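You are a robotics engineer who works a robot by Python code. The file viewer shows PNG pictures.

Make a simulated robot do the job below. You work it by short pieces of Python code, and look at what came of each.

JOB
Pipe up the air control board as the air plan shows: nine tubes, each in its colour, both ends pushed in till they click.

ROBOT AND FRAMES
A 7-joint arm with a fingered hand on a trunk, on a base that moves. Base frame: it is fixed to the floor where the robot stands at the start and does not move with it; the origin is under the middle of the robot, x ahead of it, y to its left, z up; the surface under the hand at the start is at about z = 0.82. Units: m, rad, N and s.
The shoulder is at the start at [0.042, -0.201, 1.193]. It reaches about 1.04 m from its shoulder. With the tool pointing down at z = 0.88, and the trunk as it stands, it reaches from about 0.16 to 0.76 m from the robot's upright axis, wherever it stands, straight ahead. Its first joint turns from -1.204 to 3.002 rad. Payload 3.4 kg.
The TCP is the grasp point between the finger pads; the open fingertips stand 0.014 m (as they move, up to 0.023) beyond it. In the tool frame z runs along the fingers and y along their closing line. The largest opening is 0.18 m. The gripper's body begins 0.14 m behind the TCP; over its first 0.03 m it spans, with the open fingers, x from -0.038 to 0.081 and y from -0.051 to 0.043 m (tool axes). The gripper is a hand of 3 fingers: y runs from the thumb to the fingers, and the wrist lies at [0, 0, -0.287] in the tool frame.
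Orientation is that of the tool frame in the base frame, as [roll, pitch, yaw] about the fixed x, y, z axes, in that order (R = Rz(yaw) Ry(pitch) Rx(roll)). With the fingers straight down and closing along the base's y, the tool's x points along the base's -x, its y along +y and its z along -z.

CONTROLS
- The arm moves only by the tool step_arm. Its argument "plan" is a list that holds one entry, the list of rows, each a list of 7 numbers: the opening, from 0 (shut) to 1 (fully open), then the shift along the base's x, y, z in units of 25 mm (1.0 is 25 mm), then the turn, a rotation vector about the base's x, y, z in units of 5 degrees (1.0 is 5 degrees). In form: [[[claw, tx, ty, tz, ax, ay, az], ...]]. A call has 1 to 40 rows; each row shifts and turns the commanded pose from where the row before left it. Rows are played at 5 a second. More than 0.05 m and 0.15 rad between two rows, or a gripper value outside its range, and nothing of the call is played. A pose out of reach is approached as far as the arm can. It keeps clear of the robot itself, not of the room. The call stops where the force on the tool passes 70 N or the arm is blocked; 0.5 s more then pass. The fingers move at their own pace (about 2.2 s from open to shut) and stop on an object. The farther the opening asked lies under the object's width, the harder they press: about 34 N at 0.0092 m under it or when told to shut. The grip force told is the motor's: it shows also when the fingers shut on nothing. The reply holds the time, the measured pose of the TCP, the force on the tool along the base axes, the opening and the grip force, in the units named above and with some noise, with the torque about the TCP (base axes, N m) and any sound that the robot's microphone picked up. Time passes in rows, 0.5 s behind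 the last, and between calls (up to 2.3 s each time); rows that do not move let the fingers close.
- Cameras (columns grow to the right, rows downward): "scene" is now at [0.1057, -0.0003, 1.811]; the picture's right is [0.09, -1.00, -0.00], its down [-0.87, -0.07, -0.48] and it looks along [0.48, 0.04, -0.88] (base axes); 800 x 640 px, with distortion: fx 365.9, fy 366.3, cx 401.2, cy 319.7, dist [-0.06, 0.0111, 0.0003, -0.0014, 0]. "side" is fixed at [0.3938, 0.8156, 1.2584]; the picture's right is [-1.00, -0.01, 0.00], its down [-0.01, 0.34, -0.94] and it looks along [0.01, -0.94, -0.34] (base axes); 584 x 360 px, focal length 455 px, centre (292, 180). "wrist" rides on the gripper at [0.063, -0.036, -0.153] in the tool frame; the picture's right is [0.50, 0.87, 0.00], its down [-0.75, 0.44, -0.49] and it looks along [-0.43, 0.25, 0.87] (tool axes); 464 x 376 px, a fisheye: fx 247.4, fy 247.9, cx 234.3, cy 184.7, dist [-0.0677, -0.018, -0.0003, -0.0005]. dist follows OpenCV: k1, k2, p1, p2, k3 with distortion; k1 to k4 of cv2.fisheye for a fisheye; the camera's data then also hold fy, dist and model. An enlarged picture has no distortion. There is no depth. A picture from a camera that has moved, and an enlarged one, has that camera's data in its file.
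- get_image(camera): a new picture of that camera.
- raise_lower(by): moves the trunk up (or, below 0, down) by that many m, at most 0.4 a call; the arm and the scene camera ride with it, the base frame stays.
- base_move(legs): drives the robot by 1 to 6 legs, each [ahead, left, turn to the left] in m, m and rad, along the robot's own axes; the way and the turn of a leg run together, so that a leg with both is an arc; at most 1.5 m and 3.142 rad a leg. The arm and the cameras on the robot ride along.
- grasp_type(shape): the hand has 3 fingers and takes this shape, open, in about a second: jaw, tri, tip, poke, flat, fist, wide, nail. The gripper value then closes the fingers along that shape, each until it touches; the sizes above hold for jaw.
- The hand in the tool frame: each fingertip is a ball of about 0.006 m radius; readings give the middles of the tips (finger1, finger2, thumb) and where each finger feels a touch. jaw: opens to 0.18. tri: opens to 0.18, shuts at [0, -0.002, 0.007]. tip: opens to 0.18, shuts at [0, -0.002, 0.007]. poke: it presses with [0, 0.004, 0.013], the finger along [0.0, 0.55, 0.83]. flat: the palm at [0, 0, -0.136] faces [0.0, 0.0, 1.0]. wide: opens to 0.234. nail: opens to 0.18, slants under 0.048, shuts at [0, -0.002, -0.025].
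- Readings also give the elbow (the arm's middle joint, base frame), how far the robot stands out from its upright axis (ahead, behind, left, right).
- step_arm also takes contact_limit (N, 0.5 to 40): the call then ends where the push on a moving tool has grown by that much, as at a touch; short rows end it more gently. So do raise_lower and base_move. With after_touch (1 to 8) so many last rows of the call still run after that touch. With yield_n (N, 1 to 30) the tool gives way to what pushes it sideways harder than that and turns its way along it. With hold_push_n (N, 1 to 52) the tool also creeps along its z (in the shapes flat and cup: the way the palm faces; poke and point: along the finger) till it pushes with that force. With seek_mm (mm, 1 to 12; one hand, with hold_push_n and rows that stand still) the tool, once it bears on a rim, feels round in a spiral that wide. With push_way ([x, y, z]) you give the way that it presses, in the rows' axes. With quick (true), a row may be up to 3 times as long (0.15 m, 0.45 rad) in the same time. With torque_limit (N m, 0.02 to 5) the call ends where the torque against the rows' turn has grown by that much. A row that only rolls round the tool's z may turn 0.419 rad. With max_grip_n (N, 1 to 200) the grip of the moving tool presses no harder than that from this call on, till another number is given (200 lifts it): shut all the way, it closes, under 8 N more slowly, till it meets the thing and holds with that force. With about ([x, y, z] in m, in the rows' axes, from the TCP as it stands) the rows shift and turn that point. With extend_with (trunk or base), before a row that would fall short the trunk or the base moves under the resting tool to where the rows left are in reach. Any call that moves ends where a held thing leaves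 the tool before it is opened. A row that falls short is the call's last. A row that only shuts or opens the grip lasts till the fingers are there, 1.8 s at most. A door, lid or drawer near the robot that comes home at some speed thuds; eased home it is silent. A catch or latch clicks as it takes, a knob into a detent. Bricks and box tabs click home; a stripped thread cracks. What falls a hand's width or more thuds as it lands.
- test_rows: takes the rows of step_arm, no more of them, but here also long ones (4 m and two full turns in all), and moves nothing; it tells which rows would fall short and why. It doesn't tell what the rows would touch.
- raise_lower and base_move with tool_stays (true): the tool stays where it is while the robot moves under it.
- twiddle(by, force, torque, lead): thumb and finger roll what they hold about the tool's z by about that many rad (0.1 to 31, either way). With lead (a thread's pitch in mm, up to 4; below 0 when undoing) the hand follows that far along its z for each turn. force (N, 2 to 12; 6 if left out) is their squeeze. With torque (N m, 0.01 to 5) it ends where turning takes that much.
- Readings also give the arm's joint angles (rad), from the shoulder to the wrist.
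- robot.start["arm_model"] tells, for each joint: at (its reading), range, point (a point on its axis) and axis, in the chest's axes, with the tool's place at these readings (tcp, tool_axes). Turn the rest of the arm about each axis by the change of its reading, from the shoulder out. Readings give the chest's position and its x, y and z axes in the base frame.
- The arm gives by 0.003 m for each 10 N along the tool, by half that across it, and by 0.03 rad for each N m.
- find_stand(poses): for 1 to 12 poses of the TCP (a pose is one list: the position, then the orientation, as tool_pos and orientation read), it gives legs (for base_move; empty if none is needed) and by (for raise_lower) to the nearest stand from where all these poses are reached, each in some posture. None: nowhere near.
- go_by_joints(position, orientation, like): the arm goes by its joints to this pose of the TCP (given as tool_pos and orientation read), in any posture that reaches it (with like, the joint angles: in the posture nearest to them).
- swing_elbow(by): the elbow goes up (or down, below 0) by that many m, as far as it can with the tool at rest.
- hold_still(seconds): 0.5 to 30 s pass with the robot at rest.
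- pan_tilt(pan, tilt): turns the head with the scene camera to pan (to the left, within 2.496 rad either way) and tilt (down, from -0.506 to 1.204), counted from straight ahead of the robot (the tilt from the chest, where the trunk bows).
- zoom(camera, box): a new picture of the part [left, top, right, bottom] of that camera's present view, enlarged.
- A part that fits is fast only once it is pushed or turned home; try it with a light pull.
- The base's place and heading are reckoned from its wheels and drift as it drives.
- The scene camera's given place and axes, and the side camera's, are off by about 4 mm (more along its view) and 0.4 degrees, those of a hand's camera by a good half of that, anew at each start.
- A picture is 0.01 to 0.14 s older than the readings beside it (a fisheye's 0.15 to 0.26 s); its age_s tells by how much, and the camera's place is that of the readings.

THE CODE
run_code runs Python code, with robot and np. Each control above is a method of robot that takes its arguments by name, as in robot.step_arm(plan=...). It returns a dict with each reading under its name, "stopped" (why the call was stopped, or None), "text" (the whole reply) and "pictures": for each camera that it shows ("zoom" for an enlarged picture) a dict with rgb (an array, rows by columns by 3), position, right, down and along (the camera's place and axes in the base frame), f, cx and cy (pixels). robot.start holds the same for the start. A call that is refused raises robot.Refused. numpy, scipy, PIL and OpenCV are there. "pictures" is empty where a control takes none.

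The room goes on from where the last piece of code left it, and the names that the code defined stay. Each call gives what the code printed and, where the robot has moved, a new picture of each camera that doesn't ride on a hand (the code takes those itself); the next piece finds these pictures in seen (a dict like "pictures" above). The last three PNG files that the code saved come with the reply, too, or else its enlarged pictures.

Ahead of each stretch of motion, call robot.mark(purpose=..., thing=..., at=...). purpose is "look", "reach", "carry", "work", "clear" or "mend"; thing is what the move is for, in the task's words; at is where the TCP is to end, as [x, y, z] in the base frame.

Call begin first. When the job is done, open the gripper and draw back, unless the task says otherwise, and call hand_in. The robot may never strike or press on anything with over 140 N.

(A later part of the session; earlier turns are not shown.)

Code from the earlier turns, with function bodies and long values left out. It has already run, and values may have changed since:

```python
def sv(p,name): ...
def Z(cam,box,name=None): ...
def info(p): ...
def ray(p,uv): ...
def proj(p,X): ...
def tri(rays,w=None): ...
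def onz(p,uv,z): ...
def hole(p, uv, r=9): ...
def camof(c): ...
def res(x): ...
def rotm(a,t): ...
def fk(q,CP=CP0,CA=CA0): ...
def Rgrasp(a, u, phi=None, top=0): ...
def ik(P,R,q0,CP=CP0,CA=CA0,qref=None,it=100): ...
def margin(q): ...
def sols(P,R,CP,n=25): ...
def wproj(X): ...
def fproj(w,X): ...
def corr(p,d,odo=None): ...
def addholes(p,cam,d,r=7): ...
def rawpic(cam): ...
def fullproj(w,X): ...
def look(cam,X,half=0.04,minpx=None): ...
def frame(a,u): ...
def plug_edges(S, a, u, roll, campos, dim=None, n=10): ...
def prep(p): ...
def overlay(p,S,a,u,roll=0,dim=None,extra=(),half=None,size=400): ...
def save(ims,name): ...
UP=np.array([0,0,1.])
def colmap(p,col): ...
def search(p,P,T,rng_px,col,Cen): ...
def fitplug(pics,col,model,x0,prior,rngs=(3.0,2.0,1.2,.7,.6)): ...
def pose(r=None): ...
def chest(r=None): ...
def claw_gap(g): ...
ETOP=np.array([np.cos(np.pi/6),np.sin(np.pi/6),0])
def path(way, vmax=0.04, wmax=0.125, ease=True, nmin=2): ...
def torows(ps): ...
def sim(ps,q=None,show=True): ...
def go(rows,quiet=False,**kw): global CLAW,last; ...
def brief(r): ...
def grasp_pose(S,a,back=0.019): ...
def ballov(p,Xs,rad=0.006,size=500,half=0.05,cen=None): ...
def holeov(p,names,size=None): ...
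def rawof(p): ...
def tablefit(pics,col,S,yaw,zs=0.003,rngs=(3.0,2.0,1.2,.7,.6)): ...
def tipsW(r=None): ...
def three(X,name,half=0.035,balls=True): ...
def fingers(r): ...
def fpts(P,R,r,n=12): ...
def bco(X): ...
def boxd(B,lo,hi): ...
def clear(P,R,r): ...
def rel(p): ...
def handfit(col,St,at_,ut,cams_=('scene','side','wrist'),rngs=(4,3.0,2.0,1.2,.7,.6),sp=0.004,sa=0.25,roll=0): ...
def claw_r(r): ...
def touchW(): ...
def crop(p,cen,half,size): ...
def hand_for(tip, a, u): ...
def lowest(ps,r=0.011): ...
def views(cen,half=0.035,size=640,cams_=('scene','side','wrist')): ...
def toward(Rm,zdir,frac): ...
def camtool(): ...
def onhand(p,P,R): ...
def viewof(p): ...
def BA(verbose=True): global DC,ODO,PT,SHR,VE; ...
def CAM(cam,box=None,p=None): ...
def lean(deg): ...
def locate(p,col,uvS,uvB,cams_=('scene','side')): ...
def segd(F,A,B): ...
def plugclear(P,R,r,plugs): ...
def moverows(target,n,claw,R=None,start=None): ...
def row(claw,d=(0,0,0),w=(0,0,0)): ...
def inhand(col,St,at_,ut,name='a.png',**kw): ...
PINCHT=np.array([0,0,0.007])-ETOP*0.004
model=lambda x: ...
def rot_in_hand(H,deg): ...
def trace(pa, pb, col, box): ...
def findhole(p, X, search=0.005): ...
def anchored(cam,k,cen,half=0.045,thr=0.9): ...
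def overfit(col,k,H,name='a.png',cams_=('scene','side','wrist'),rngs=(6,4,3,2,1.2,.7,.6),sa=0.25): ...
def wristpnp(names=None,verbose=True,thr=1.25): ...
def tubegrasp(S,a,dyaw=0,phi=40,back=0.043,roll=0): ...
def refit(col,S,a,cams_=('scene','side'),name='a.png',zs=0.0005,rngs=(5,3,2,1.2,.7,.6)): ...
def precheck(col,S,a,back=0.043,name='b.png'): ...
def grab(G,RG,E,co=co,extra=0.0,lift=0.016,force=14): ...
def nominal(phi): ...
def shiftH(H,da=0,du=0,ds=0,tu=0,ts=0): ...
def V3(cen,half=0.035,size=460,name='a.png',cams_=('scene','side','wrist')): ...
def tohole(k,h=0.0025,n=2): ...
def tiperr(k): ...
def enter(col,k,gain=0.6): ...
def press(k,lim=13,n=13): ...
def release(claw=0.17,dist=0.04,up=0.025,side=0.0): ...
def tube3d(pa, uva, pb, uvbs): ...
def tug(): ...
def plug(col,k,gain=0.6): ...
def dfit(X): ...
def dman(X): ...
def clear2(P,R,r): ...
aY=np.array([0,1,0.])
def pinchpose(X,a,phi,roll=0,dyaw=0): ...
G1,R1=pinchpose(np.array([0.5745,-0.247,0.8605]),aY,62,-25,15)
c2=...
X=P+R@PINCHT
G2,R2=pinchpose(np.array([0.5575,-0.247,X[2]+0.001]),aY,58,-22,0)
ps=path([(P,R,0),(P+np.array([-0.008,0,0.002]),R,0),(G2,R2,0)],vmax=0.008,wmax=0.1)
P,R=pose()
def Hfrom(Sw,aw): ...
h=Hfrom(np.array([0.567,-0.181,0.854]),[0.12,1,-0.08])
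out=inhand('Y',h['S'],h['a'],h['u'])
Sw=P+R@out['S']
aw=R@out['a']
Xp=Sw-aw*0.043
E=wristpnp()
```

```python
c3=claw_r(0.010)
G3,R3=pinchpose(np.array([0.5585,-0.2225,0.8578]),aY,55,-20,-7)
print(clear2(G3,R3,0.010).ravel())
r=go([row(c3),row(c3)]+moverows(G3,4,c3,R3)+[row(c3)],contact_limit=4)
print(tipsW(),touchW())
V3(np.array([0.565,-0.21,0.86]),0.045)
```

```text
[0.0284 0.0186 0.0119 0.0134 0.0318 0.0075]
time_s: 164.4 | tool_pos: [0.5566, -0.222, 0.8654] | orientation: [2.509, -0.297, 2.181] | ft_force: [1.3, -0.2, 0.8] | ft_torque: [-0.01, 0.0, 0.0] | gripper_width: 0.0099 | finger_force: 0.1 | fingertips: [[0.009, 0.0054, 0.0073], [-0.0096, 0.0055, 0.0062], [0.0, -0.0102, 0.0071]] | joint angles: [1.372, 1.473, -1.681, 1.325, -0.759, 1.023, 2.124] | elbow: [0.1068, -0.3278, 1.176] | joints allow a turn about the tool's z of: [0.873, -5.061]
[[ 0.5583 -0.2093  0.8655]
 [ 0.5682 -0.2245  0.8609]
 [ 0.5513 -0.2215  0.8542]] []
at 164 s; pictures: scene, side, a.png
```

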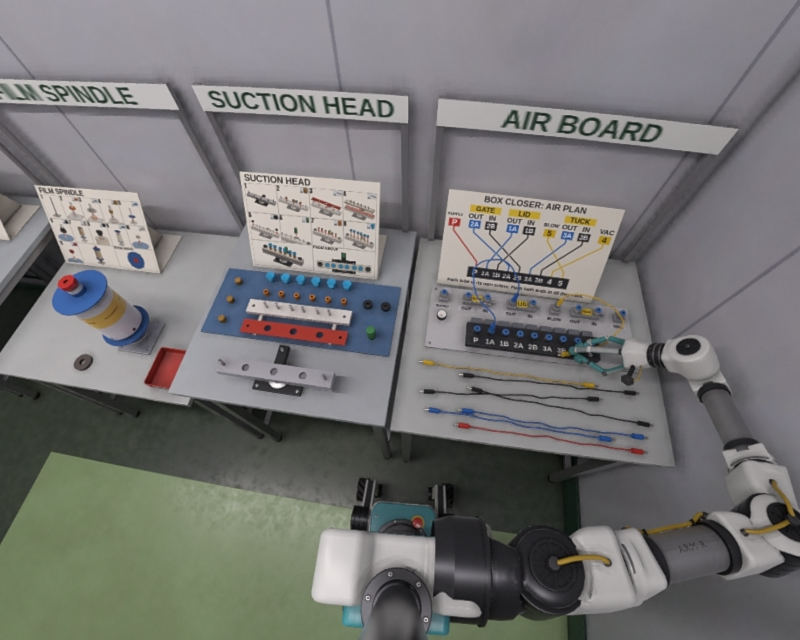

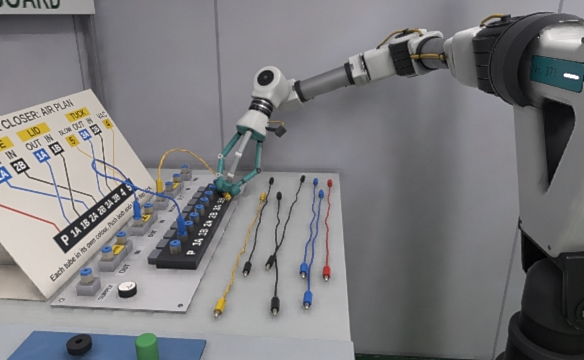

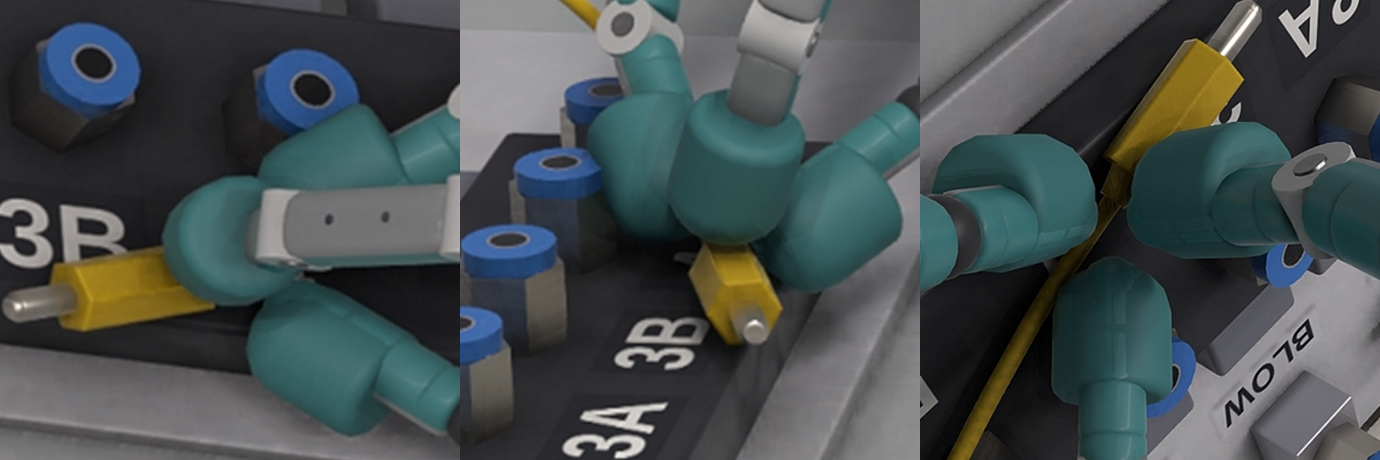

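```python
P,R=pose()
h=Hfrom(np.array([0.553,-0.181,0.853]),[-0.2,1,0])
out=inhand('Y',h['S'],h['a'],h['u'])
Sw=P+R@out['S']; aw=R@out['a']; Xp=Sw-aw*0.043; print(Xp,P+R@PINCHT,bco(Sw),bco(Xp))
for x in (0.562,0.558,0.555):
 for phi in (50,60):
  for ro in (-5,-12):
   for dy in (-12,0):
    G3,R3=pinchpose(np.array([x,-0.2225,0.8545]),aY,phi,ro,dy); print(x,phi,ro,dy,clear2(G3,R3,0.010).ravel()[2:],clear2(G3,R3,0.0045).ravel()[2:])
```

```text
plug [ 0.55   -0.1783  0.8552] [-0.261  0.963  0.064] roll 0.07 0.18 [25, 33, 24]
tips (along,up,side) [[-0.0313, 0.0122, -0.0017], [-0.0488, 0.0095, 0.0042], [-0.042, 0.0003, -0.0102]] phi 68.1
[ 0.5613 -0.2198  0.8524] [ 0.5594 -0.2216  0.8579] [-0.046  -0.2481 -0.0126] [-0.0321 -0.2887 -0.0154]
0.562 50 -5 -12 [0.0001 0.0078 0.029  0.0063] [0.0012 0.0092 0.0243 0.0085]
0.562 50 -5 0 [0.0034 0.0078 0.0288 0.0063] [0.0051 0.0092 0.0245 0.0085]
0.562 50 -12 -12 [0.004  0.0089 0.0288 0.0053] [0.0052 0.0096 0.0244 0.008 ]
0.562 50 -12 0 [0.0041 0.0089 0.0286 0.0053] [0.0064 0.0096 0.0246 0.008 ]
0.562 60 -5 -12 [0.0055 0.008  0.029  0.0065] [0.0068 0.0089 0.0243 0.0082]
0.562 60 -5 0 [0.0029 0.008  0.0288 0.0065] [0.0051 0.0089 0.0245 0.0082]
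0.562 60 -12 -12 [0.0083 0.009  0.0288 0.0054] [0.0104 0.0094 0.0243 0.0078]
0.562 60 -12 0 [0.0043 0.009  0.0286 0.0054] [0.0069 0.0094 0.0246 0.0078]
0.558 50 -5 -12 [0.0001 0.0078 0.033  0.0063] [0.0025 0.0092 0.0282 0.0085]
0.558 50 -5 0 [0.0044 0.0078 0.0328 0.0063] [0.0052 0.0092 0.0285 0.0085]
0.558 50 -12 -12 [0.0045 0.0089 0.0327 0.0053] [0.0062 0.0096 0.0283 0.008 ]
0.558 50 -12 0 [0.0071 0.0089 0.0326 0.0053] [0.0084 0.0096 0.0286 0.008 ]
0.558 60 -5 -12 [0.0056 0.008  0.033  0.0065] [0.0074 0.0089 0.0282 0.0082]
0.558 60 -5 0 [0.006  0.008  0.0328 0.0065] [0.008  0.0089 0.0285 0.0082]
0.558 60 -12 -12 [0.01   0.009  0.0328 0.0054] [0.0116 0.0094 0.0283 0.0078]
0.558 60 -12 0 [0.0076 0.009  0.0326 0.0054] [0.0101 0.0094 0.0285 0.0078]
0.555 50 -5 -12 [0.001  0.0078 0.036  0.0068] [0.0041 0.0092 0.0312 0.0085]
0.555 50 -5 0 [0.0039 0.0078 0.0358 0.0067] [0.0051 0.0092 0.0315 0.0085]
0.555 50 -12 -12 [0.0051 0.0089 0.0357 0.0057] [0.0076 0.0096 0.0313 0.008 ]
0.555 50 -12 0 [0.0071 0.0089 0.0356 0.0057] [0.0088 0.0096 0.0315 0.008 ]
0.555 60 -5 -12 [0.0061 0.008  0.036  0.0069] [0.0085 0.0089 0.0312 0.0082]
0.555 60 -5 0 [0.0082 0.008  0.0358 0.0069] [0.0104 0.0089 0.0315 0.0082]
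0.555 60 -12 -12 [0.0107 0.009  0.0358 0.0059] [0.0127 0.0094 0.0312 0.0078]
0.555 60 -12 0 [0.0101 0.009  0.0356 0.0058] [0.0125 0.0094 0.0315 0.0078]
at 164 s; pictures: a.png
```

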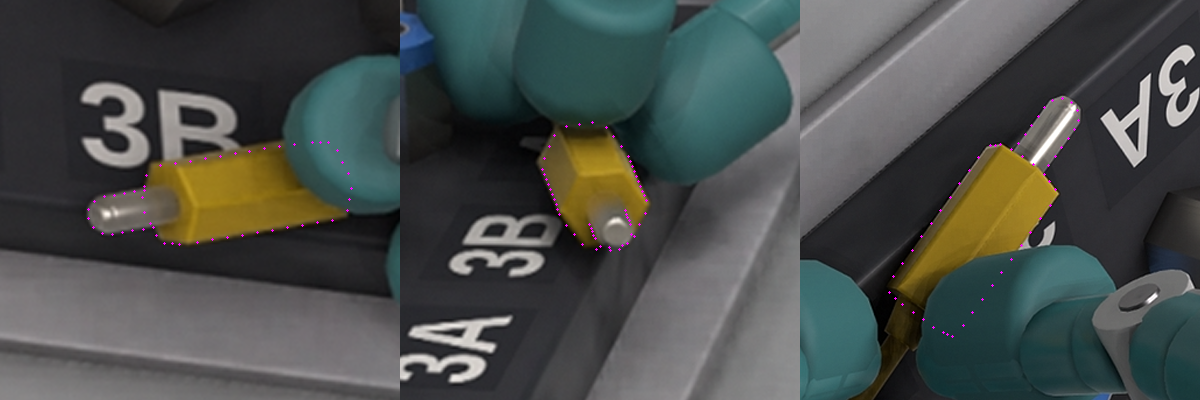

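```python
G4,R4=pinchpose(np.array([0.5622,-0.2225,0.8548]),aY,62,-11,-9)
print(clear2(G4,R4,0.0105).ravel(),[f[0] for f in fpts(G4,R4,0.0105)])
c3=claw_r(0.0105)
P,R=pose()
ps=path([(P,R,c3),(P+np.array([0.002,0,0.002]),R,c3),(G4+UP*0.004,R4,c3),(G4,R4,c3)],vmax=0.004,wmax=0.08)
print(len(ps))
r=go(torows(ps)+[row(c3)]*2,contact_limit=3)
print(tipsW(),touchW())
P,R=pose()
h=Hfrom(Sw,aw)
out=inhand('Y',h['S'],h['a'],h['u'])
V3(np.array([0.565,-0.21,0.86]),0.045,name='b.png')
```

```text
[0.0237 0.0147 0.0068 0.0092 0.029  0.0057] [array([ 0.5629, -0.2097,  0.8615]), array([ 0.571, -0.225,  0.856]), array([ 0.5533, -0.2222,  0.8525])]
8
time_s: 166.4 | tool_pos: [0.5608, -0.2227, 0.8634] | orientation: [2.718, -0.308, 2.05] | ft_force: [-1.0, -0.3, 1.5] | mean force: [-0.31, 0.2, 0.95] | ft_torque: [0.0, 0.02, -0.02] | gripper_width: 0.0107 | finger_force: 0.0 | fingertips: [[0.009, 0.0054, 0.0073], [-0.0091, 0.0048, 0.0066], [-0.0004, -0.0114, 0.0068]] | touch: [-, -, [-0.0043, -0.012, 0.0126]] | joint angles: [1.466, 1.393, -1.672, 1.276, -1.0, 1.152, 2.424] | elbow: [0.1341, -0.323, 1.1808] | joints allow a turn about the tool's z of: [0.524, -5.411]
[[ 0.5633 -0.2102  0.8619]
 [ 0.5705 -0.226   0.8568]
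 [ 0.5527 -0.2236  0.8529]] [None, None, [0.5553, -0.2246, 0.8465]]
plug [ 0.5499 -0.1787  0.8552] [-0.292  0.948  0.125] roll -0.26 0.11 [27, 28, 26]
tips (along,up,side) [[-0.0329, 0.011, -0.0034], [-0.0507, 0.0099, 0.0002], [-0.0437, -0.0034, -0.0105]] phi 76.5
at 166 s; pictures: scene, side, a.png, b.png
```

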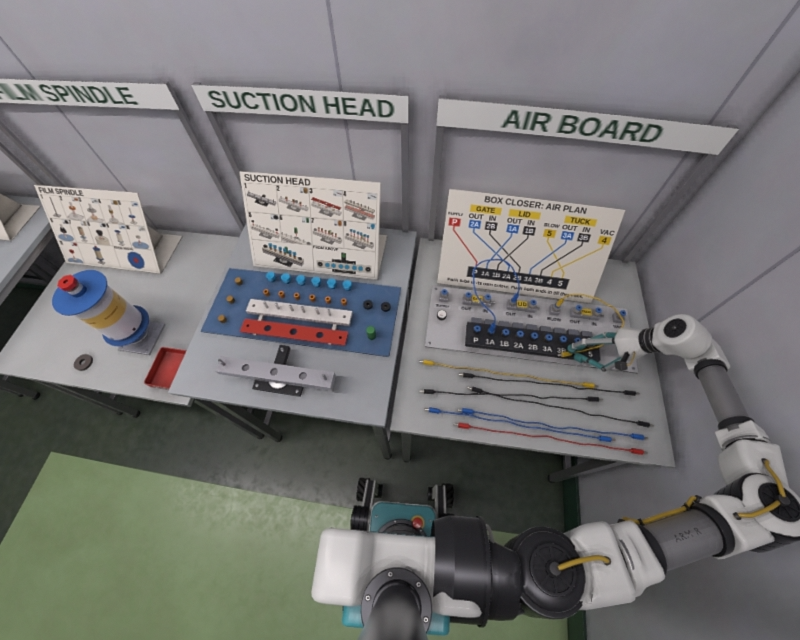

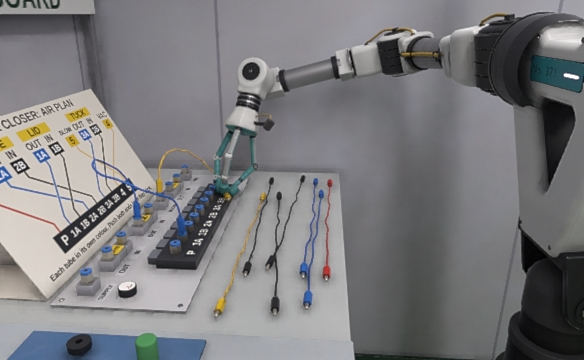

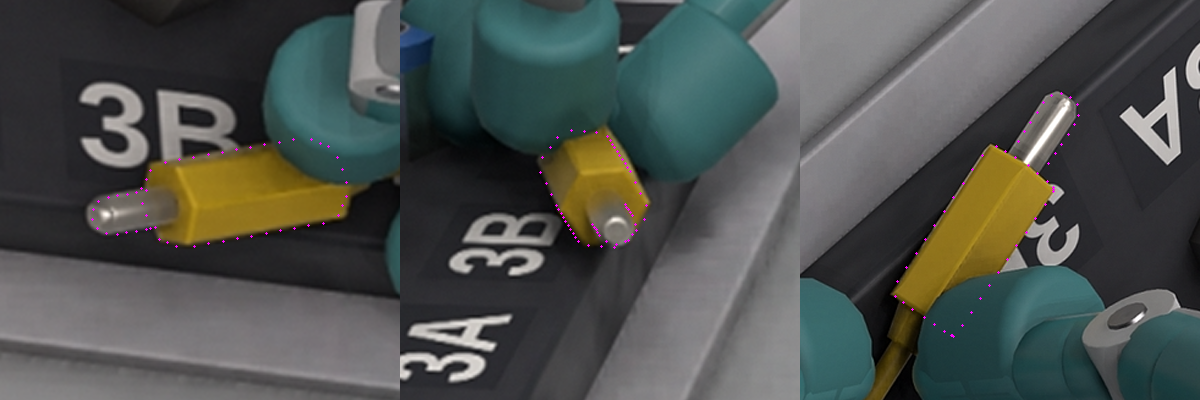

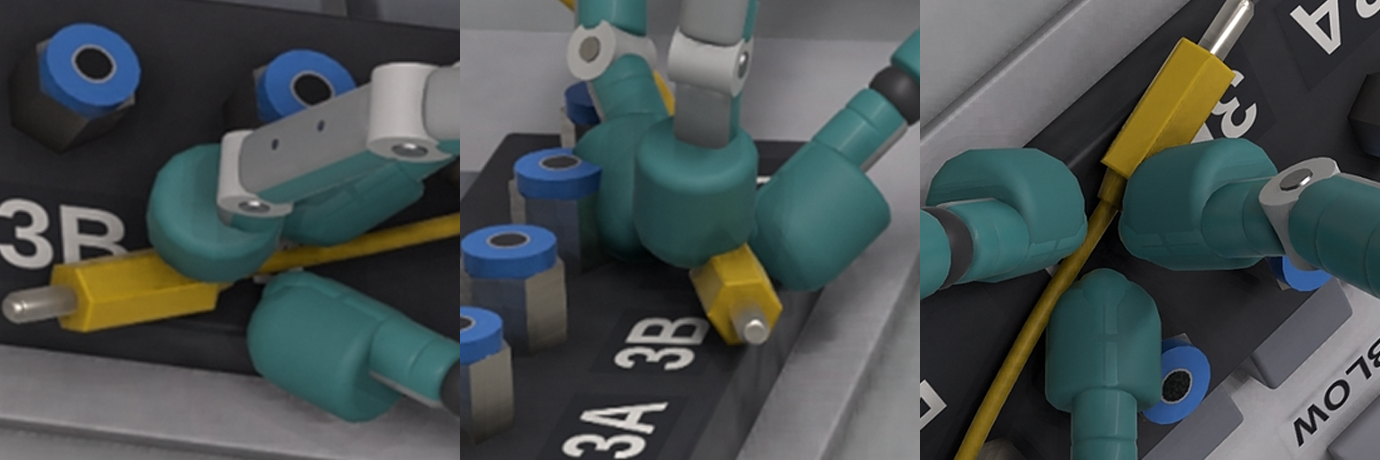

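```python
w=np.array([0,np.radians(2),0])
r=go([row(c3,[0,0,-0.001]),row(0,[0,0,-0.002],w),row(0,[0,0,-0.0015],w),row(0),row(0)],max_grip_n=14)
print(tipsW(),touchW())
r=go([row(0,[-0.001,0,0.007])]*4+[row(0)]*2)
V3(np.array([0.56,-0.205,0.875]),0.05,name='b.png')
```

```text
time_s: 167.9 | tool_pos: [0.5601, -0.2233, 0.8622] | orientation: [2.782, -0.344, 2.031] | ft_force: [0.2, -0.3, 4.6] | mean force: [-1.57, -1.32, 6.44] | ft_torque: [-0.01, 0.0, -0.01] | gripper_width: 0.0 | finger_force: 13.8 | fingertips: [[0.0024, 0.0038, 0.0093], [-0.004, 0.0033, 0.0084], [0.0011, -0.0034, 0.0075]] | joint angles: [1.478, 1.344, -1.677, 1.206, -1.007, 1.23, 2.447] | elbow: [0.1544, -0.3179, 1.1771] | joints allow a turn about the tool's z of: [0.524, -5.411]
[[ 0.5641 -0.216   0.8561]
 [ 0.5662 -0.222   0.8545]
 [ 0.5579 -0.2201  0.8548]] []
time_s: 169.7 | tool_pos: [0.5575, -0.2219, 0.887] | orientation: [2.782, -0.344, 2.031] | ft_force: [0.3, 0.0, 0.1] | mean force: [-0.04, 0.14, -0.22] | ft_torque: [-0.04, -0.01, 0.02] | gripper_width: 0.0 | finger_force: 13.4 | fingertips: [[0.0018, 0.0039, 0.0072], [-0.0041, 0.0025, 0.0085], [0.0011, -0.0034, 0.0075]] | joint angles: [1.494, 1.372, -1.611, 1.244, -1.049, 1.29, 2.498] | elbow: [0.147, -0.3206, 1.18] | joints allow a turn about the tool's z of: [0.524, -5.411]
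at 170 s; pictures: scene, side, b.png
```

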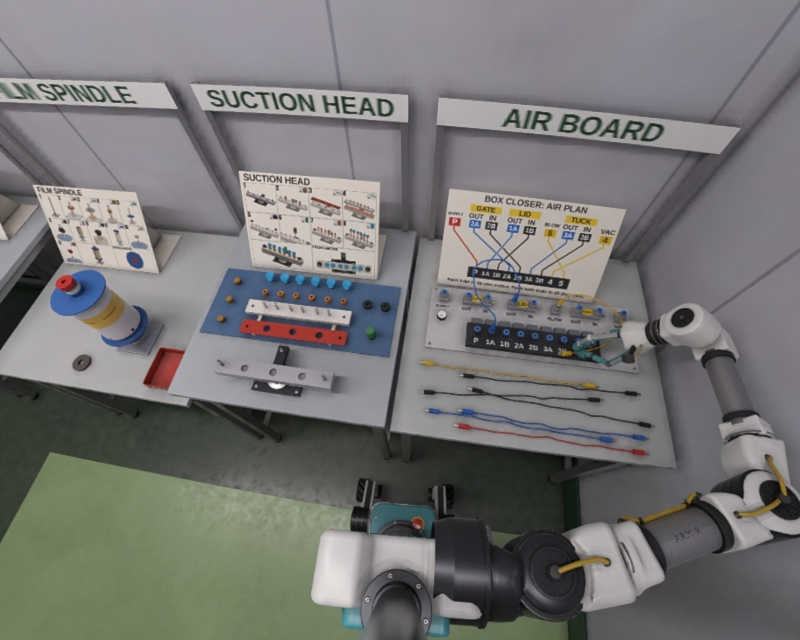

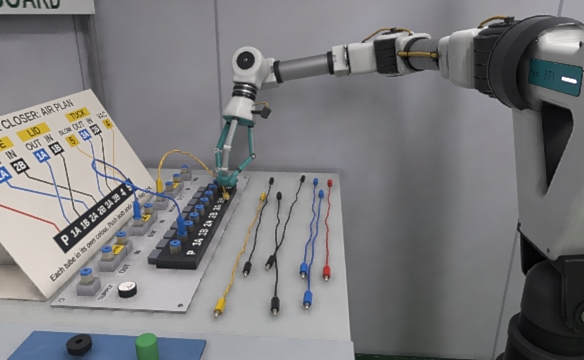

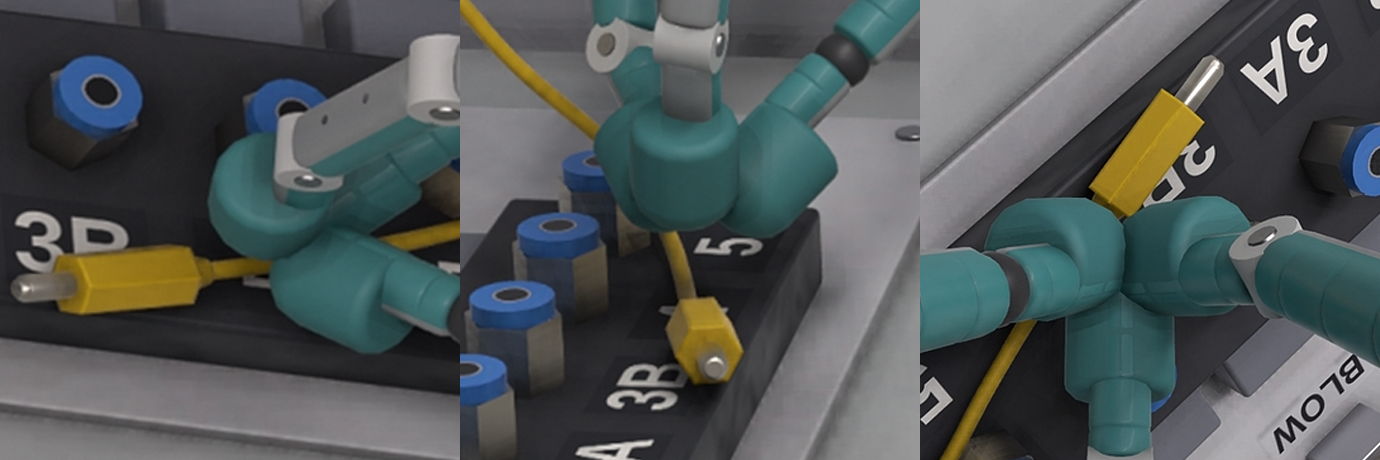

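```python
P,R=pose()
h=Hfrom(Sw,aw)
out=inhand('Y',h['S'],h['a'],h['u'])
Sw=P+R@out['S']; aw=R@out['a']; print(Sw,aw,Sw-aw*0.043)
pl=look('scene',[0.60,-0.27,0.88],0.11); pls=look('side',[0.60,-0.27,0.89],0.085); plw=look('wrist',[0.57,-0.24,0.855],0.08)
save([pl['rgb'],pls['rgb'],plw['rgb']],'b.png')
```

```text
plug [ 0.5523 -0.1761  0.8573] [-0.237  0.962  0.134] roll 0.3 0.14 [34, 33, 23]
tips (along,up,side) [[-0.0372, 0.0237, -0.0192], [-0.0426, 0.0216, -0.0173], [-0.0387, 0.0175, -0.0228]] phi 74.8
[ 0.5523 -0.1761  0.8573] [-0.2372  0.9621  0.1343] [ 0.5625 -0.2175  0.8515]
at 174 s; pictures: a.png, b.png
```

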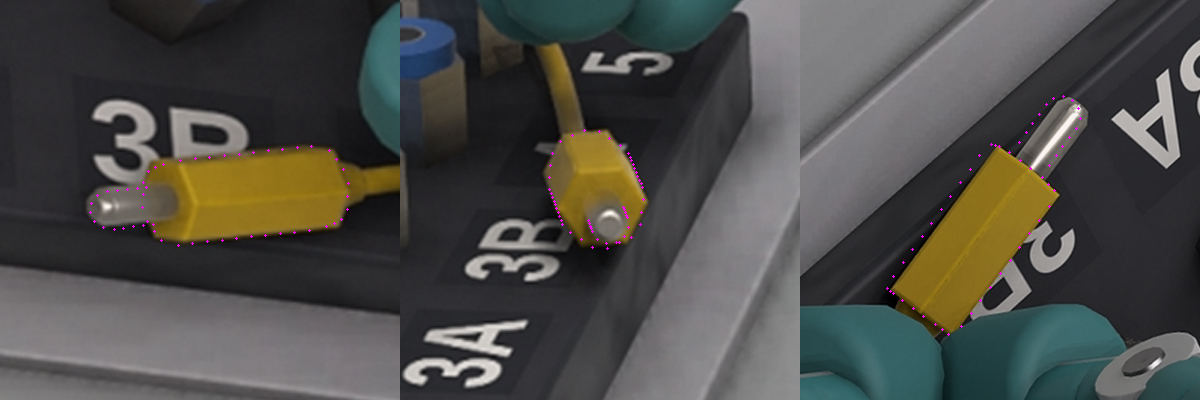

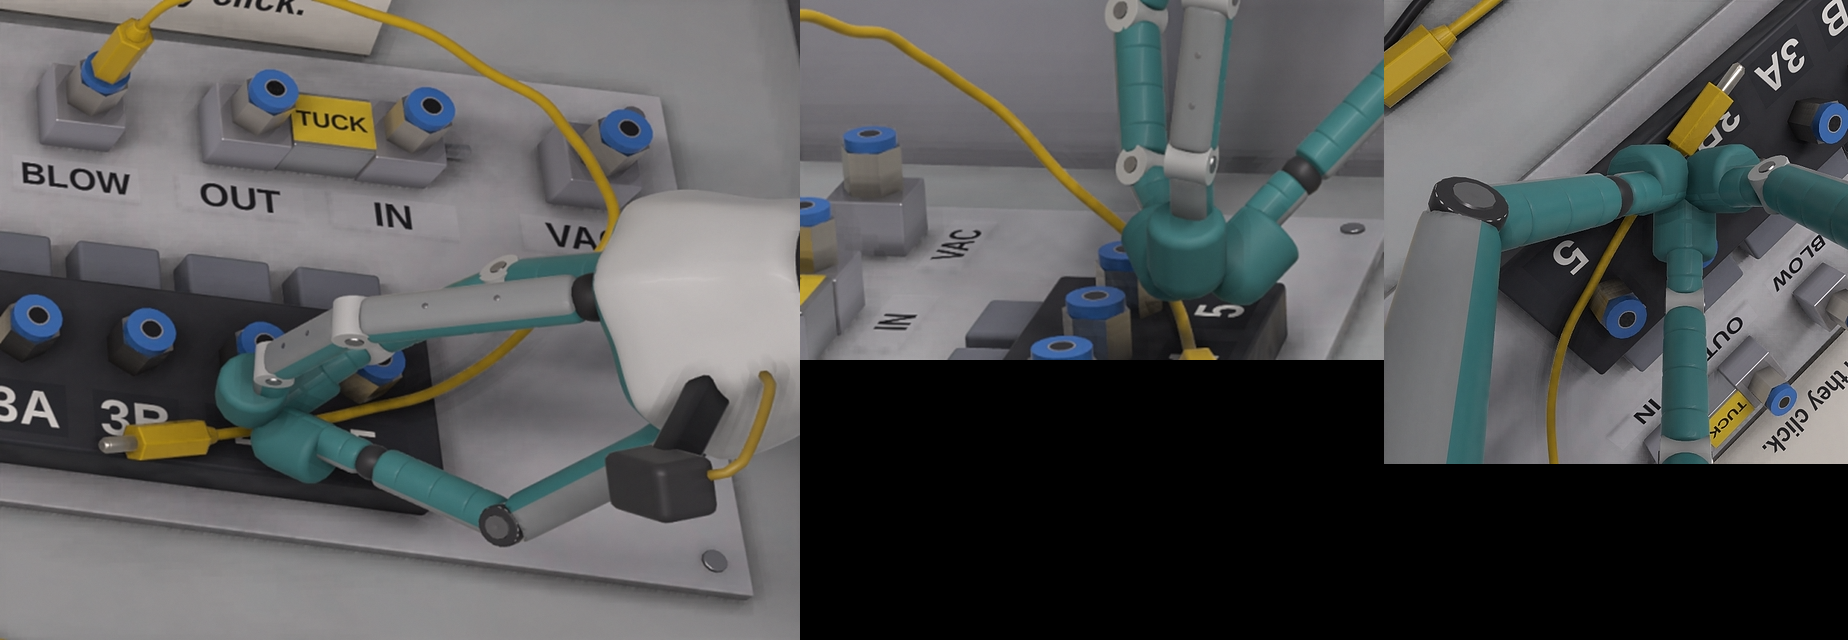

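```python
def f2pose(X,phi,roll,dy,r):
    _,Rg=pinchpose(np.zeros(3),aY,phi,roll,dy)
    return np.array(X)-fpts(np.zeros(3),Rg,r)[1][0],Rg
for phi in (50,58):
 for ro in (-4,-8):
  for dy in (-14,-22):
    Pa,Ra=f2pose([0.5725,-0.2245,0.8537],phi,ro,dy,0.0125)
    print('A',phi,ro,dy,clear2(Pa,Ra,0.0125).ravel(),np.round([f[0] for f in fpts(Pa,Ra,0.0125)],4).tolist())
for phi in (45,52):
 for ro in (-15,-22):
  for dy in (0,12):
    Pb,Rb=f2pose([0.556,-0.2235,0.8535],phi,ro,dy,0.0125); Pc,Rc=f2pose([0.5515,-0.219,0.853],phi,ro,dy,0.0045)
    print('B',phi,ro,dy,clear2(Pb,Rb,0.0125).ravel()[2:],clear2(Pc,Rc,0.0045).ravel()[2:],np.round([f[0] for f in fpts(Pc,Rc,0.0045)],4).tolist(),(Pb-Rb[:,2]*0.287))
```

```text
A 50 -4 -14 [0.0233 0.0182 0.     0.0069 0.0312 0.0054] [[0.5647, -0.2077, 0.865], [0.5725, -0.2245, 0.8537], [0.5515, -0.2193, 0.8522]]
A 50 -4 -22 [0.0219 0.0182 0.     0.0069 0.0309 0.0054] [[0.5671, -0.2068, 0.865], [0.5725, -0.2245, 0.8537], [0.5525, -0.2164, 0.8522]]
A 50 -8 -14 [0.0239 0.0173 0.0008 0.0069 0.0311 0.0039] [[0.5639, -0.2076, 0.8641], [0.5725, -0.2245, 0.8537], [0.5517, -0.2193, 0.8507]]
A 50 -8 -22 [0.0225 0.0173 0.0008 0.0069 0.0308 0.0039] [[0.5664, -0.2065, 0.8641], [0.5725, -0.2245, 0.8537], [0.5526, -0.2165, 0.8507]]
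A 58 -4 -14 [0.0236 0.0161 0.0032 0.0069 0.0312 0.0054] [[0.5652, -0.2063, 0.8629], [0.5725, -0.2245, 0.8537], [0.5515, -0.2193, 0.8522]]
A 58 -4 -22 [0.0221 0.0161 0.0031 0.0069 0.0309 0.0054] [[0.5678, -0.2055, 0.8629], [0.5725, -0.2245, 0.8537], [0.5525, -0.2164, 0.8522]]
A 58 -8 -14 [0.0242 0.0152 0.005  0.0069 0.0311 0.0039] [[0.5646, -0.2061, 0.862], [0.5725, -0.2245, 0.8537], [0.5517, -0.2193, 0.8507]]
A 58 -8 -22 [0.0227 0.0152 0.0049 0.0069 0.0308 0.0039] [[0.5672, -0.2052, 0.862], [0.5725, -0.2245, 0.8537], [0.5526, -0.2165, 0.8507]]
B 45 -15 0 [0.0061 0.0067 0.0471 0.0137] [0.0074 0.0062 0.0387 0.0066] [[0.5465, -0.2142, 0.8566], [0.5515, -0.219, 0.853], [0.544, -0.219, 0.851]] [ 0.4906 -0.427   1.0558]
B 45 -15 12 [0.0078 0.0067 0.0466 0.0129] [0.0088 0.0062 0.0384 0.0064] [[0.5456, -0.2154, 0.8566], [0.5515, -0.219, 0.853], [0.5441, -0.2206, 0.851]] [ 0.5343 -0.4361  1.0558]
B 45 -22 0 [0.0094 0.0067 0.0463 0.0128] [0.0114 0.0062 0.0384 0.0058] [[0.5461, -0.2142, 0.856], [0.5515, -0.219, 0.853], [0.5443, -0.219, 0.8501]] [ 0.4664 -0.427   1.0463]
B 45 -22 12 [0.0101 0.0067 0.0458 0.0121] [0.0111 0.0062 0.0381 0.0056] [[0.5452, -0.2155, 0.856], [0.5515, -0.219, 0.853], [0.5444, -0.2205, 0.8501]] [ 0.5107 -0.4411  1.0463]
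B 52 -15 0 [0.0103 0.0067 0.0471 0.0137] [0.0122 0.0062 0.0387 0.0066] [[0.5467, -0.2137, 0.856], [0.5515, -0.219, 0.853], [0.544, -0.219, 0.851]] [ 0.4846 -0.3996  1.0782]
B 52 -15 12 [0.0113 0.0067 0.0466 0.0129] [0.0103 0.0062 0.0384 0.0064] [[0.5457, -0.2148, 0.856], [0.5515, -0.219, 0.853], [0.5441, -0.2206, 0.851]] [ 0.5228 -0.4106  1.0782]
B 52 -22 0 [0.0133 0.0067 0.0463 0.0128] [0.0156 0.0062 0.0384 0.0058] [[0.5463, -0.2137, 0.8554], [0.5515, -0.219, 0.853], [0.5443, -0.219, 0.8501]] [ 0.4577 -0.3996  1.0678]
B 52 -22 12 [0.0134 0.0067 0.0458 0.0121] [0.0127 0.0062 0.0381 0.0056] [[0.5453, -0.2149, 0.8554], [0.5515, -0.219, 0.853], [0.5444, -0.2205, 0.8501]] [ 0.4965 -0.4162  1.0678]
at 174 s; pictures: none, as the robot has not moved
```

```python
polyw=[(1636-1384,215),(1600-1384,262),(1570-1384,310),(1555-1384,360),(1552-1384,420)]
TB=[]
for uv in [(330,417),(365,411),(400,404),(435,391),(470,374)]:
    e,X=tube3d(pl,uv,plw,polyw); TB.append(X); print(uv,round(e,2),X)
ty=np.array([-0.30,-0.27,-0.25,-0.2175,-0.20]); 
tx=np.interp(ty,[X[1] for X in TB[::-1]]+[-0.2175,-0.20],[X[0] for X in TB[::-1]]+[0.5625,0.558]); print(tx)
res=[]
for y in np.arange(-0.25,-0.219,0.005):
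  for phi in (60,66,72,78):
    for ro in (-4,0):
      for dy in (-30,-20,-10,0,10,20,30):
        X=[np.interp(y,ty,tx)+0.0095,y,0.8538]
        Pa,Ra=f2pose(X,phi,ro,dy,0.0125); F=fpts(Pa,Ra,0.0125)
        c=dfit(F[1]).min(); pc=min(plugclear(Pa,Ra,0.0125,[(Sw,aw)]))
        res.append((round(min(c,pc+0.001),4),round(y,3),phi,ro,dy,round(c,4),pc,np.round(F[0][0],4).tolist(),np.round(F[2][0],4).tolist()))
res.sort(key=lambda t:-t[0])
for t in res[:8]: print(t)
for t in [t for t in res if t[2]<=66][:5]: print(t)
```

```text
(330, 417) 0.04 [ 0.5737 -0.2565  0.847 ]
(365, 411) 0.09 [ 0.5784 -0.2715  0.8445]
(400, 404) 0.05 [ 0.5826 -0.2855  0.844 ]
(435, 391) 0.05 [ 0.5861 -0.2964  0.85  ]
(470, 374) 0.08 [ 0.5907 -0.307   0.857 ]
[0.5876 0.5779 0.5718 0.5625 0.558 ]
(np.float64(0.0097), np.float64(-0.245), 66, 0, 30, np.float64(0.0097), np.float64(0.0241), [0.5619, -0.2356, 0.8614], [0.5611, -0.2558, 0.8538])
(np.float64(0.0097), np.float64(-0.245), 72, -4, 30, np.float64(0.0097), np.float64(0.0224), [0.5613, -0.2352, 0.8588], [0.5612, -0.2558, 0.8523])
(np.float64(0.0094), np.float64(-0.245), 72, 0, 30, np.float64(0.0094), np.float64(0.0224), [0.5616, -0.235, 0.8596], [0.5611, -0.2558, 0.8538])
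(np.float64(0.0093), np.float64(-0.245), 66, -4, 30, np.float64(0.0093), np.float64(0.0241), [0.5615, -0.2358, 0.8607], [0.5612, -0.2558, 0.8523])
(np.float64(0.0092), np.float64(-0.245), 60, 0, 30, np.float64(0.0092), np.float64(0.0255), [0.5624, -0.2364, 0.8632], [0.5611, -0.2558, 0.8538])
(np.float64(0.0092), np.float64(-0.245), 78, -4, 30, np.float64(0.0092), np.float64(0.0204), [0.5611, -0.2347, 0.8569], [0.5612, -0.2558, 0.8523])
(np.float64(0.0089), np.float64(-0.245), 78, 0, 30, np.float64(0.0089), np.float64(0.0204), [0.5613, -0.2345, 0.8577], [0.5611, -0.2558, 0.8538])
(np.float64(0.0087), np.float64(-0.245), 60, -4, 30, np.float64(0.0087), np.float64(0.0255), [0.5618, -0.2367, 0.8624], [0.5612, -0.2558, 0.8523])
(np.float64(0.0097), np.float64(-0.245), 66, 0, 30, np.float64(0.0097), np.float64(0.0241), [0.5619, -0.2356, 0.8614], [0.5611, -0.2558, 0.8538])
(np.float64(0.0093), np.float64(-0.245), 66, -4, 30, np.float64(0.0093), np.float64(0.0241), [0.5615, -0.2358, 0.8607], [0.5612, -0.2558, 0.8523])
(np.float64(0.0092), np.float64(-0.245), 60, 0, 30, np.float64(0.0092), np.float64(0.0255), [0.5624, -0.2364, 0.8632], [0.5611, -0.2558, 0.8538])
(np.float64(0.0087), np.float64(-0.245), 60, -4, 30, np.float64(0.0087), np.float64(0.0255), [0.5618, -0.2367, 0.8624], [0.5612, -0.2558, 0.8523])
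(np.float64(0.0074), np.float64(-0.24), 60, -4, 20, np.float64(0.0074), np.float64(0.0181), [0.5621, -0.2287, 0.8624], [0.5582, -0.2474, 0.8523])
at 174 s; pictures: none, as the robot has not moved
```

```python
E=wristpnp()
Pa,Ra=f2pose([0.5795,-0.2455,0.8538],66,-2,30,0.0125)
Pm,Rm_=f2pose([0.566,-0.243,0.8542],62,-6,20,0.0125)
Pb,Rb=f2pose([0.5595,-0.2245,0.854],55,-14,8,0.0125)
P,R=pose(); c2=claw_r(0.0125)
ps=path([(P,R,0),(Pa+UP*0.018,Ra,c2),(Pa+UP*0.009,Ra,c2)],vmax=0.012,wmax=0.125)
for p in ps[::2]: print(clear2(p[0],p[1],0.0125).ravel())
ps3=path([(Pa,Ra,c2),(Pm,Rm_,c2),(Pb,Rb,c2)],vmax=0.006,wmax=0.08)
for p in ps3: print('s',clear2(p[0],p[1],0.0125).ravel(),plugclear(p[0],p[1],0.0125,[(Sw,aw)]))
sim([ps[-1],ps3[-1]])
r=go(torows(ps)+[row(c2)]*2)
E=wristpnp()
V3(np.array([0.57,-0.235,0.86]),0.045,name='b.png')
```

```text
true-read mm [-0.8  0.1  0.9] +- [0.2 0.3 0.3] rot [-0.0004  0.0003 -0.0007] ['LI', 'TO', 'VAC', '1B', '2A', '2B', '3A', '5'] res 0.5
[0.0347 0.0398 0.0188 0.0325 0.0374 0.0299]
[0.0301 0.0393 0.0165 0.0321 0.0342 0.0299]
[0.0268 0.0378 0.016  0.0307 0.0325 0.0289]
[0.0262 0.0348 0.0156 0.0277 0.0253 0.0265]
[0.0248 0.0276 0.0125 0.0203 0.0214 0.0196]
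s [0.0222 0.0143 0.0089 0.007  0.0203 0.0063] [np.float64(0.0246), np.float64(0.0374), np.float64(0.0435)]
s [0.0246 0.0144 0.0076 0.0071 0.0237 0.0061] [np.float64(0.0243), np.float64(0.0362), np.float64(0.043)]
s [0.0287 0.0147 0.0061 0.0073 0.0298 0.0057] [np.float64(0.0238), np.float64(0.0338), np.float64(0.042)]
s [0.0323 0.0149 0.0045 0.0074 0.0357 0.0053] [np.float64(0.0231), np.float64(0.0314), np.float64(0.0406)]
s [0.0344 0.0152 0.0043 0.0075 0.04   0.0058] [np.float64(0.0218), np.float64(0.0287), np.float64(0.0384)]
s [0.0363 0.0155 0.006  0.0076 0.0433 0.0074] [np.float64(0.0195), np.float64(0.0245), np.float64(0.035)]
s [0.0382 0.0158 0.0081 0.0075 0.0436 0.0091] [np.float64(0.0169), np.float64(0.019), np.float64(0.0305)]
s [0.0396 0.0159 0.0102 0.0073 0.0435 0.0098] [np.float64(0.0138), np.float64(0.0142), np.float64(0.0267)]
s [0.0402 0.0159 0.0112 0.0072 0.0434 0.01  ] [np.float64(0.0122), np.float64(0.0117), np.float64(0.0248)]
True [ 1.36  1.29 -1.62  1.02 -0.81  1.38  1.94] elbow [ 0.17 -0.32  1.16] wrist [ 0.51 -0.4   1.09]
time_s: 183.0 | tool_pos: [0.568, -0.2511, 0.8708] | orientation: [2.892, -0.341, 2.669] | ft_force: [0.4, 0.2, -0.4] | mean force: [0.25, -0.28, -0.11] | ft_torque: [-0.02, 0.0, 0.05] | gripper_width: 0.0137 | finger_force: 0.0 | fingertips: [[0.0096, 0.0067, 0.007], [-0.0109, 0.0061, 0.0068], [0.001, -0.0129, 0.0071]] | joint angles: [1.541, 1.021, -1.656, 0.689, -1.18, 1.716, 1.749] | elbow: [0.2696, -0.2606, 1.1714] | joints allow a turn about the tool's z of: [1.222, -4.712]
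true-read mm [-0.8  1.1  1.5] +- [0.3 0.2 0.6] rot [-0.0025 -0.0004  0.0006] ['TI', '2A', '3B', '4', '5'] res 0.2
at 183 s; pictures: scene, side, b.png
```

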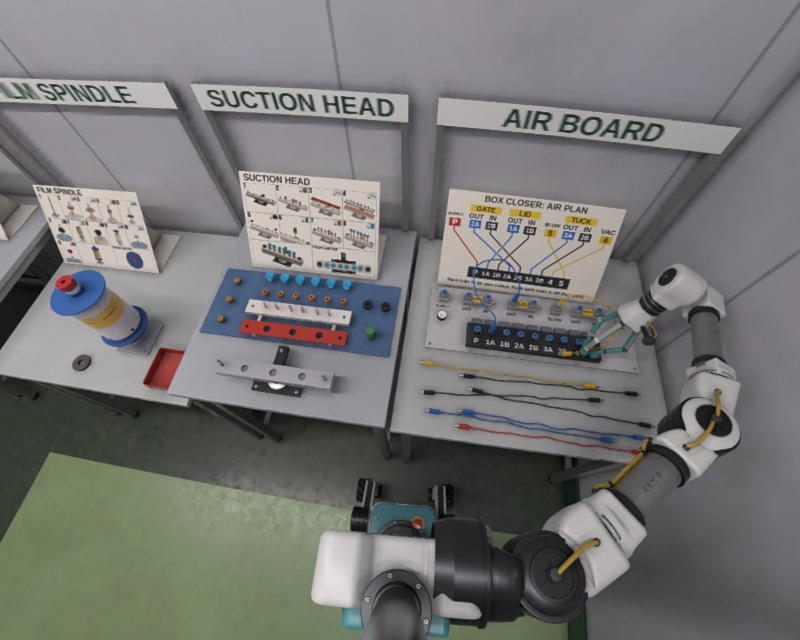

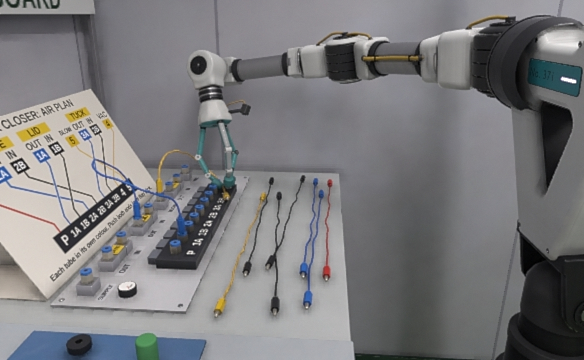

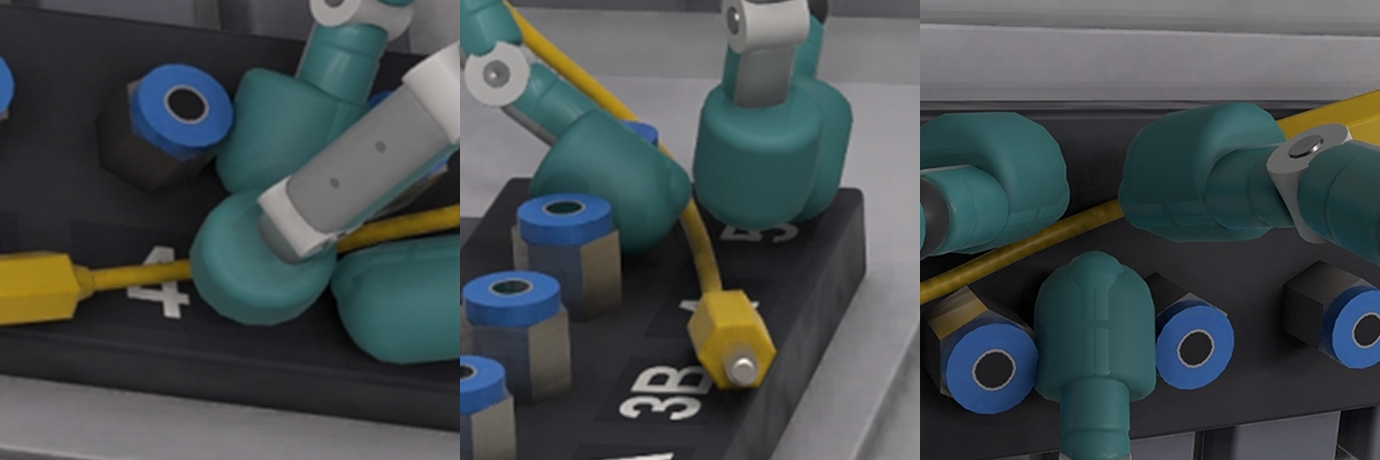

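```python
import cv2
pz=look('side',[0.572,-0.245,0.86],0.028); im=pz['rgb'].copy()
T=tipsW()+np.array([-0.0008,0.001,0.001]); print(T)
P,R=pose()
for t in T:
    for X,c in ((t,(0,255,0)),(np.array([t[0],t[1],0.847]),(255,0,255))):
        q=np.ravel(proj(pz,X))[:2]; cv2.drawMarker(im,(int(q[0]),int(q[1])),c,cv2.MARKER_CROSS,10,1)
for f in fpts(P,R,0.012):
    for X in f[:14]:
        q=np.ravel(proj(pz,X))[:2]; cv2.circle(im,(int(q[0]),int(q[1])),1,(255,255,0),-1)
save([cv2.resize(im,None,fx=2,fy=2)],'a.png')
```

```text
[[ 0.5614 -0.2379  0.8702]
 [ 0.5783 -0.2472  0.8634]
 [ 0.5585 -0.2577  0.8626]]
at 183 s; pictures: a.png
```

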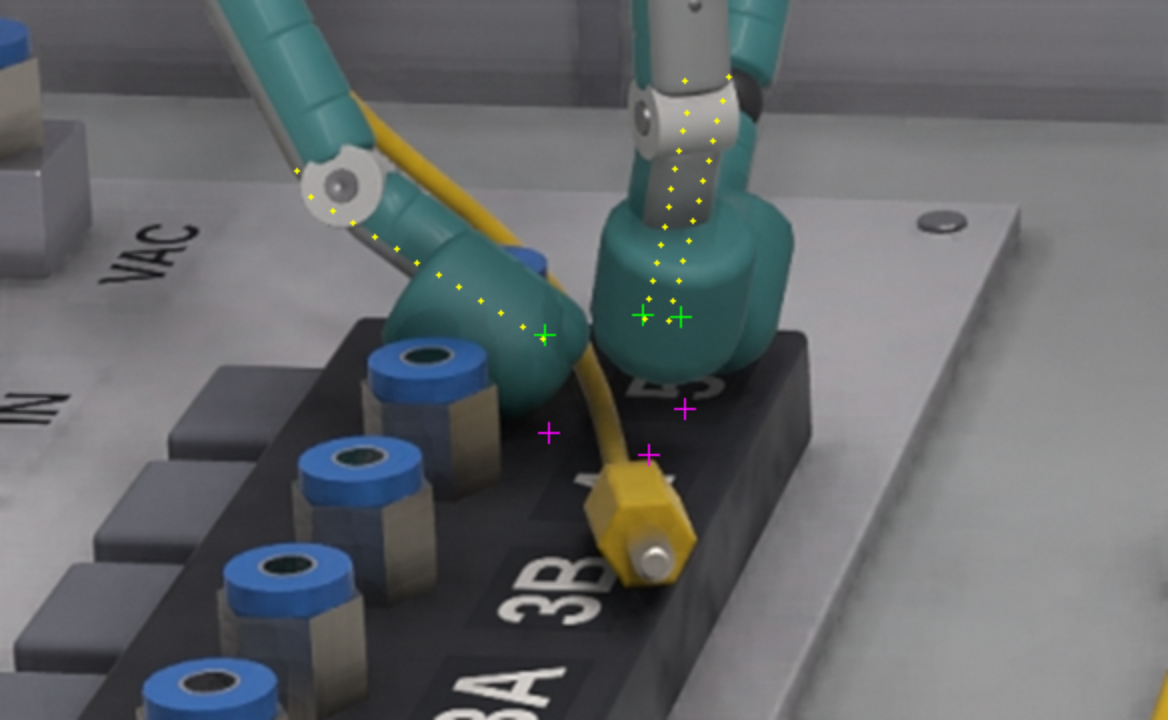

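```python
E=np.array([-0.0008,0.001,0.0005])
Pm,Rm_=f2pose([0.567,-0.2405,0.8545],64,-4,29,0.0125)
ps3=path([(Pa,Ra,c2),(Pm,Rm_,c2),(Pb,Rb,c2)],vmax=0.006,wmax=0.08)
for p in ps3: print('s',clear2(p[0],p[1],0.0125).ravel())
r=go(moverows(Pa-E,3,c2,Ra)+[row(c2)]*2,contact_limit=2.5)
print(tipsW(),touchW())
V3(np.array([0.57,-0.235,0.86]),0.045,name='b.png')
```

```text
s [0.0222 0.0143 0.0089 0.007  0.0203 0.0063]
s [0.0245 0.0145 0.0089 0.0072 0.0232 0.0063]
s [0.0289 0.0148 0.0095 0.0075 0.0283 0.0063]
s [0.0328 0.0151 0.0101 0.0077 0.033  0.0062]
s [0.0346 0.0154 0.0104 0.0079 0.0368 0.0059]
s [0.036  0.0157 0.0108 0.0081 0.0406 0.0064]
s [0.0374 0.016  0.0107 0.0081 0.0425 0.0075]
s [0.0385 0.0162 0.0106 0.008  0.0431 0.0087]
s [0.0394 0.0162 0.0108 0.0077 0.0434 0.0096]
s [0.04   0.016  0.0113 0.0074 0.0435 0.0099]
s [0.0402 0.0159 0.0112 0.0072 0.0434 0.01  ]
time_s: 184.6 | tool_pos: [0.5688, -0.2498, 0.8622] | orientation: [2.893, -0.338, 2.666] | ft_force: [-0.6, -0.9, 1.5] | mean force: [-0.23, -0.58, 2.37] | ft_torque: [-0.04, 0.01, -0.01] | gripper_width: 0.0125 | finger_force: 0.1 | fingertips: [[0.0096, 0.0067, 0.007], [-0.0109, 0.0061, 0.0068], [-0.0012, -0.0115, 0.0071]] | touch: [-, -, [-0.0042, -0.0145, 0.0135]] | joint angles: [1.527, 1.012, -1.655, 0.675, -1.178, 1.705, 1.742] | elbow: [0.2693, -0.2596, 1.1692] | joints allow a turn about the tool's z of: [1.222, -4.712] | stopped in row 5: the force on the tool changed by as much as was asked; the commanded pose now lies on the row's line, as far along as the tool got
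[[ 0.563  -0.2376  0.8605]
 [ 0.5799 -0.247   0.8538]
 [ 0.5626 -0.2572  0.8526]] [None, None, [0.5625, -0.2586, 0.8451]]
at 185 s; pictures: scene, side, b.png
```

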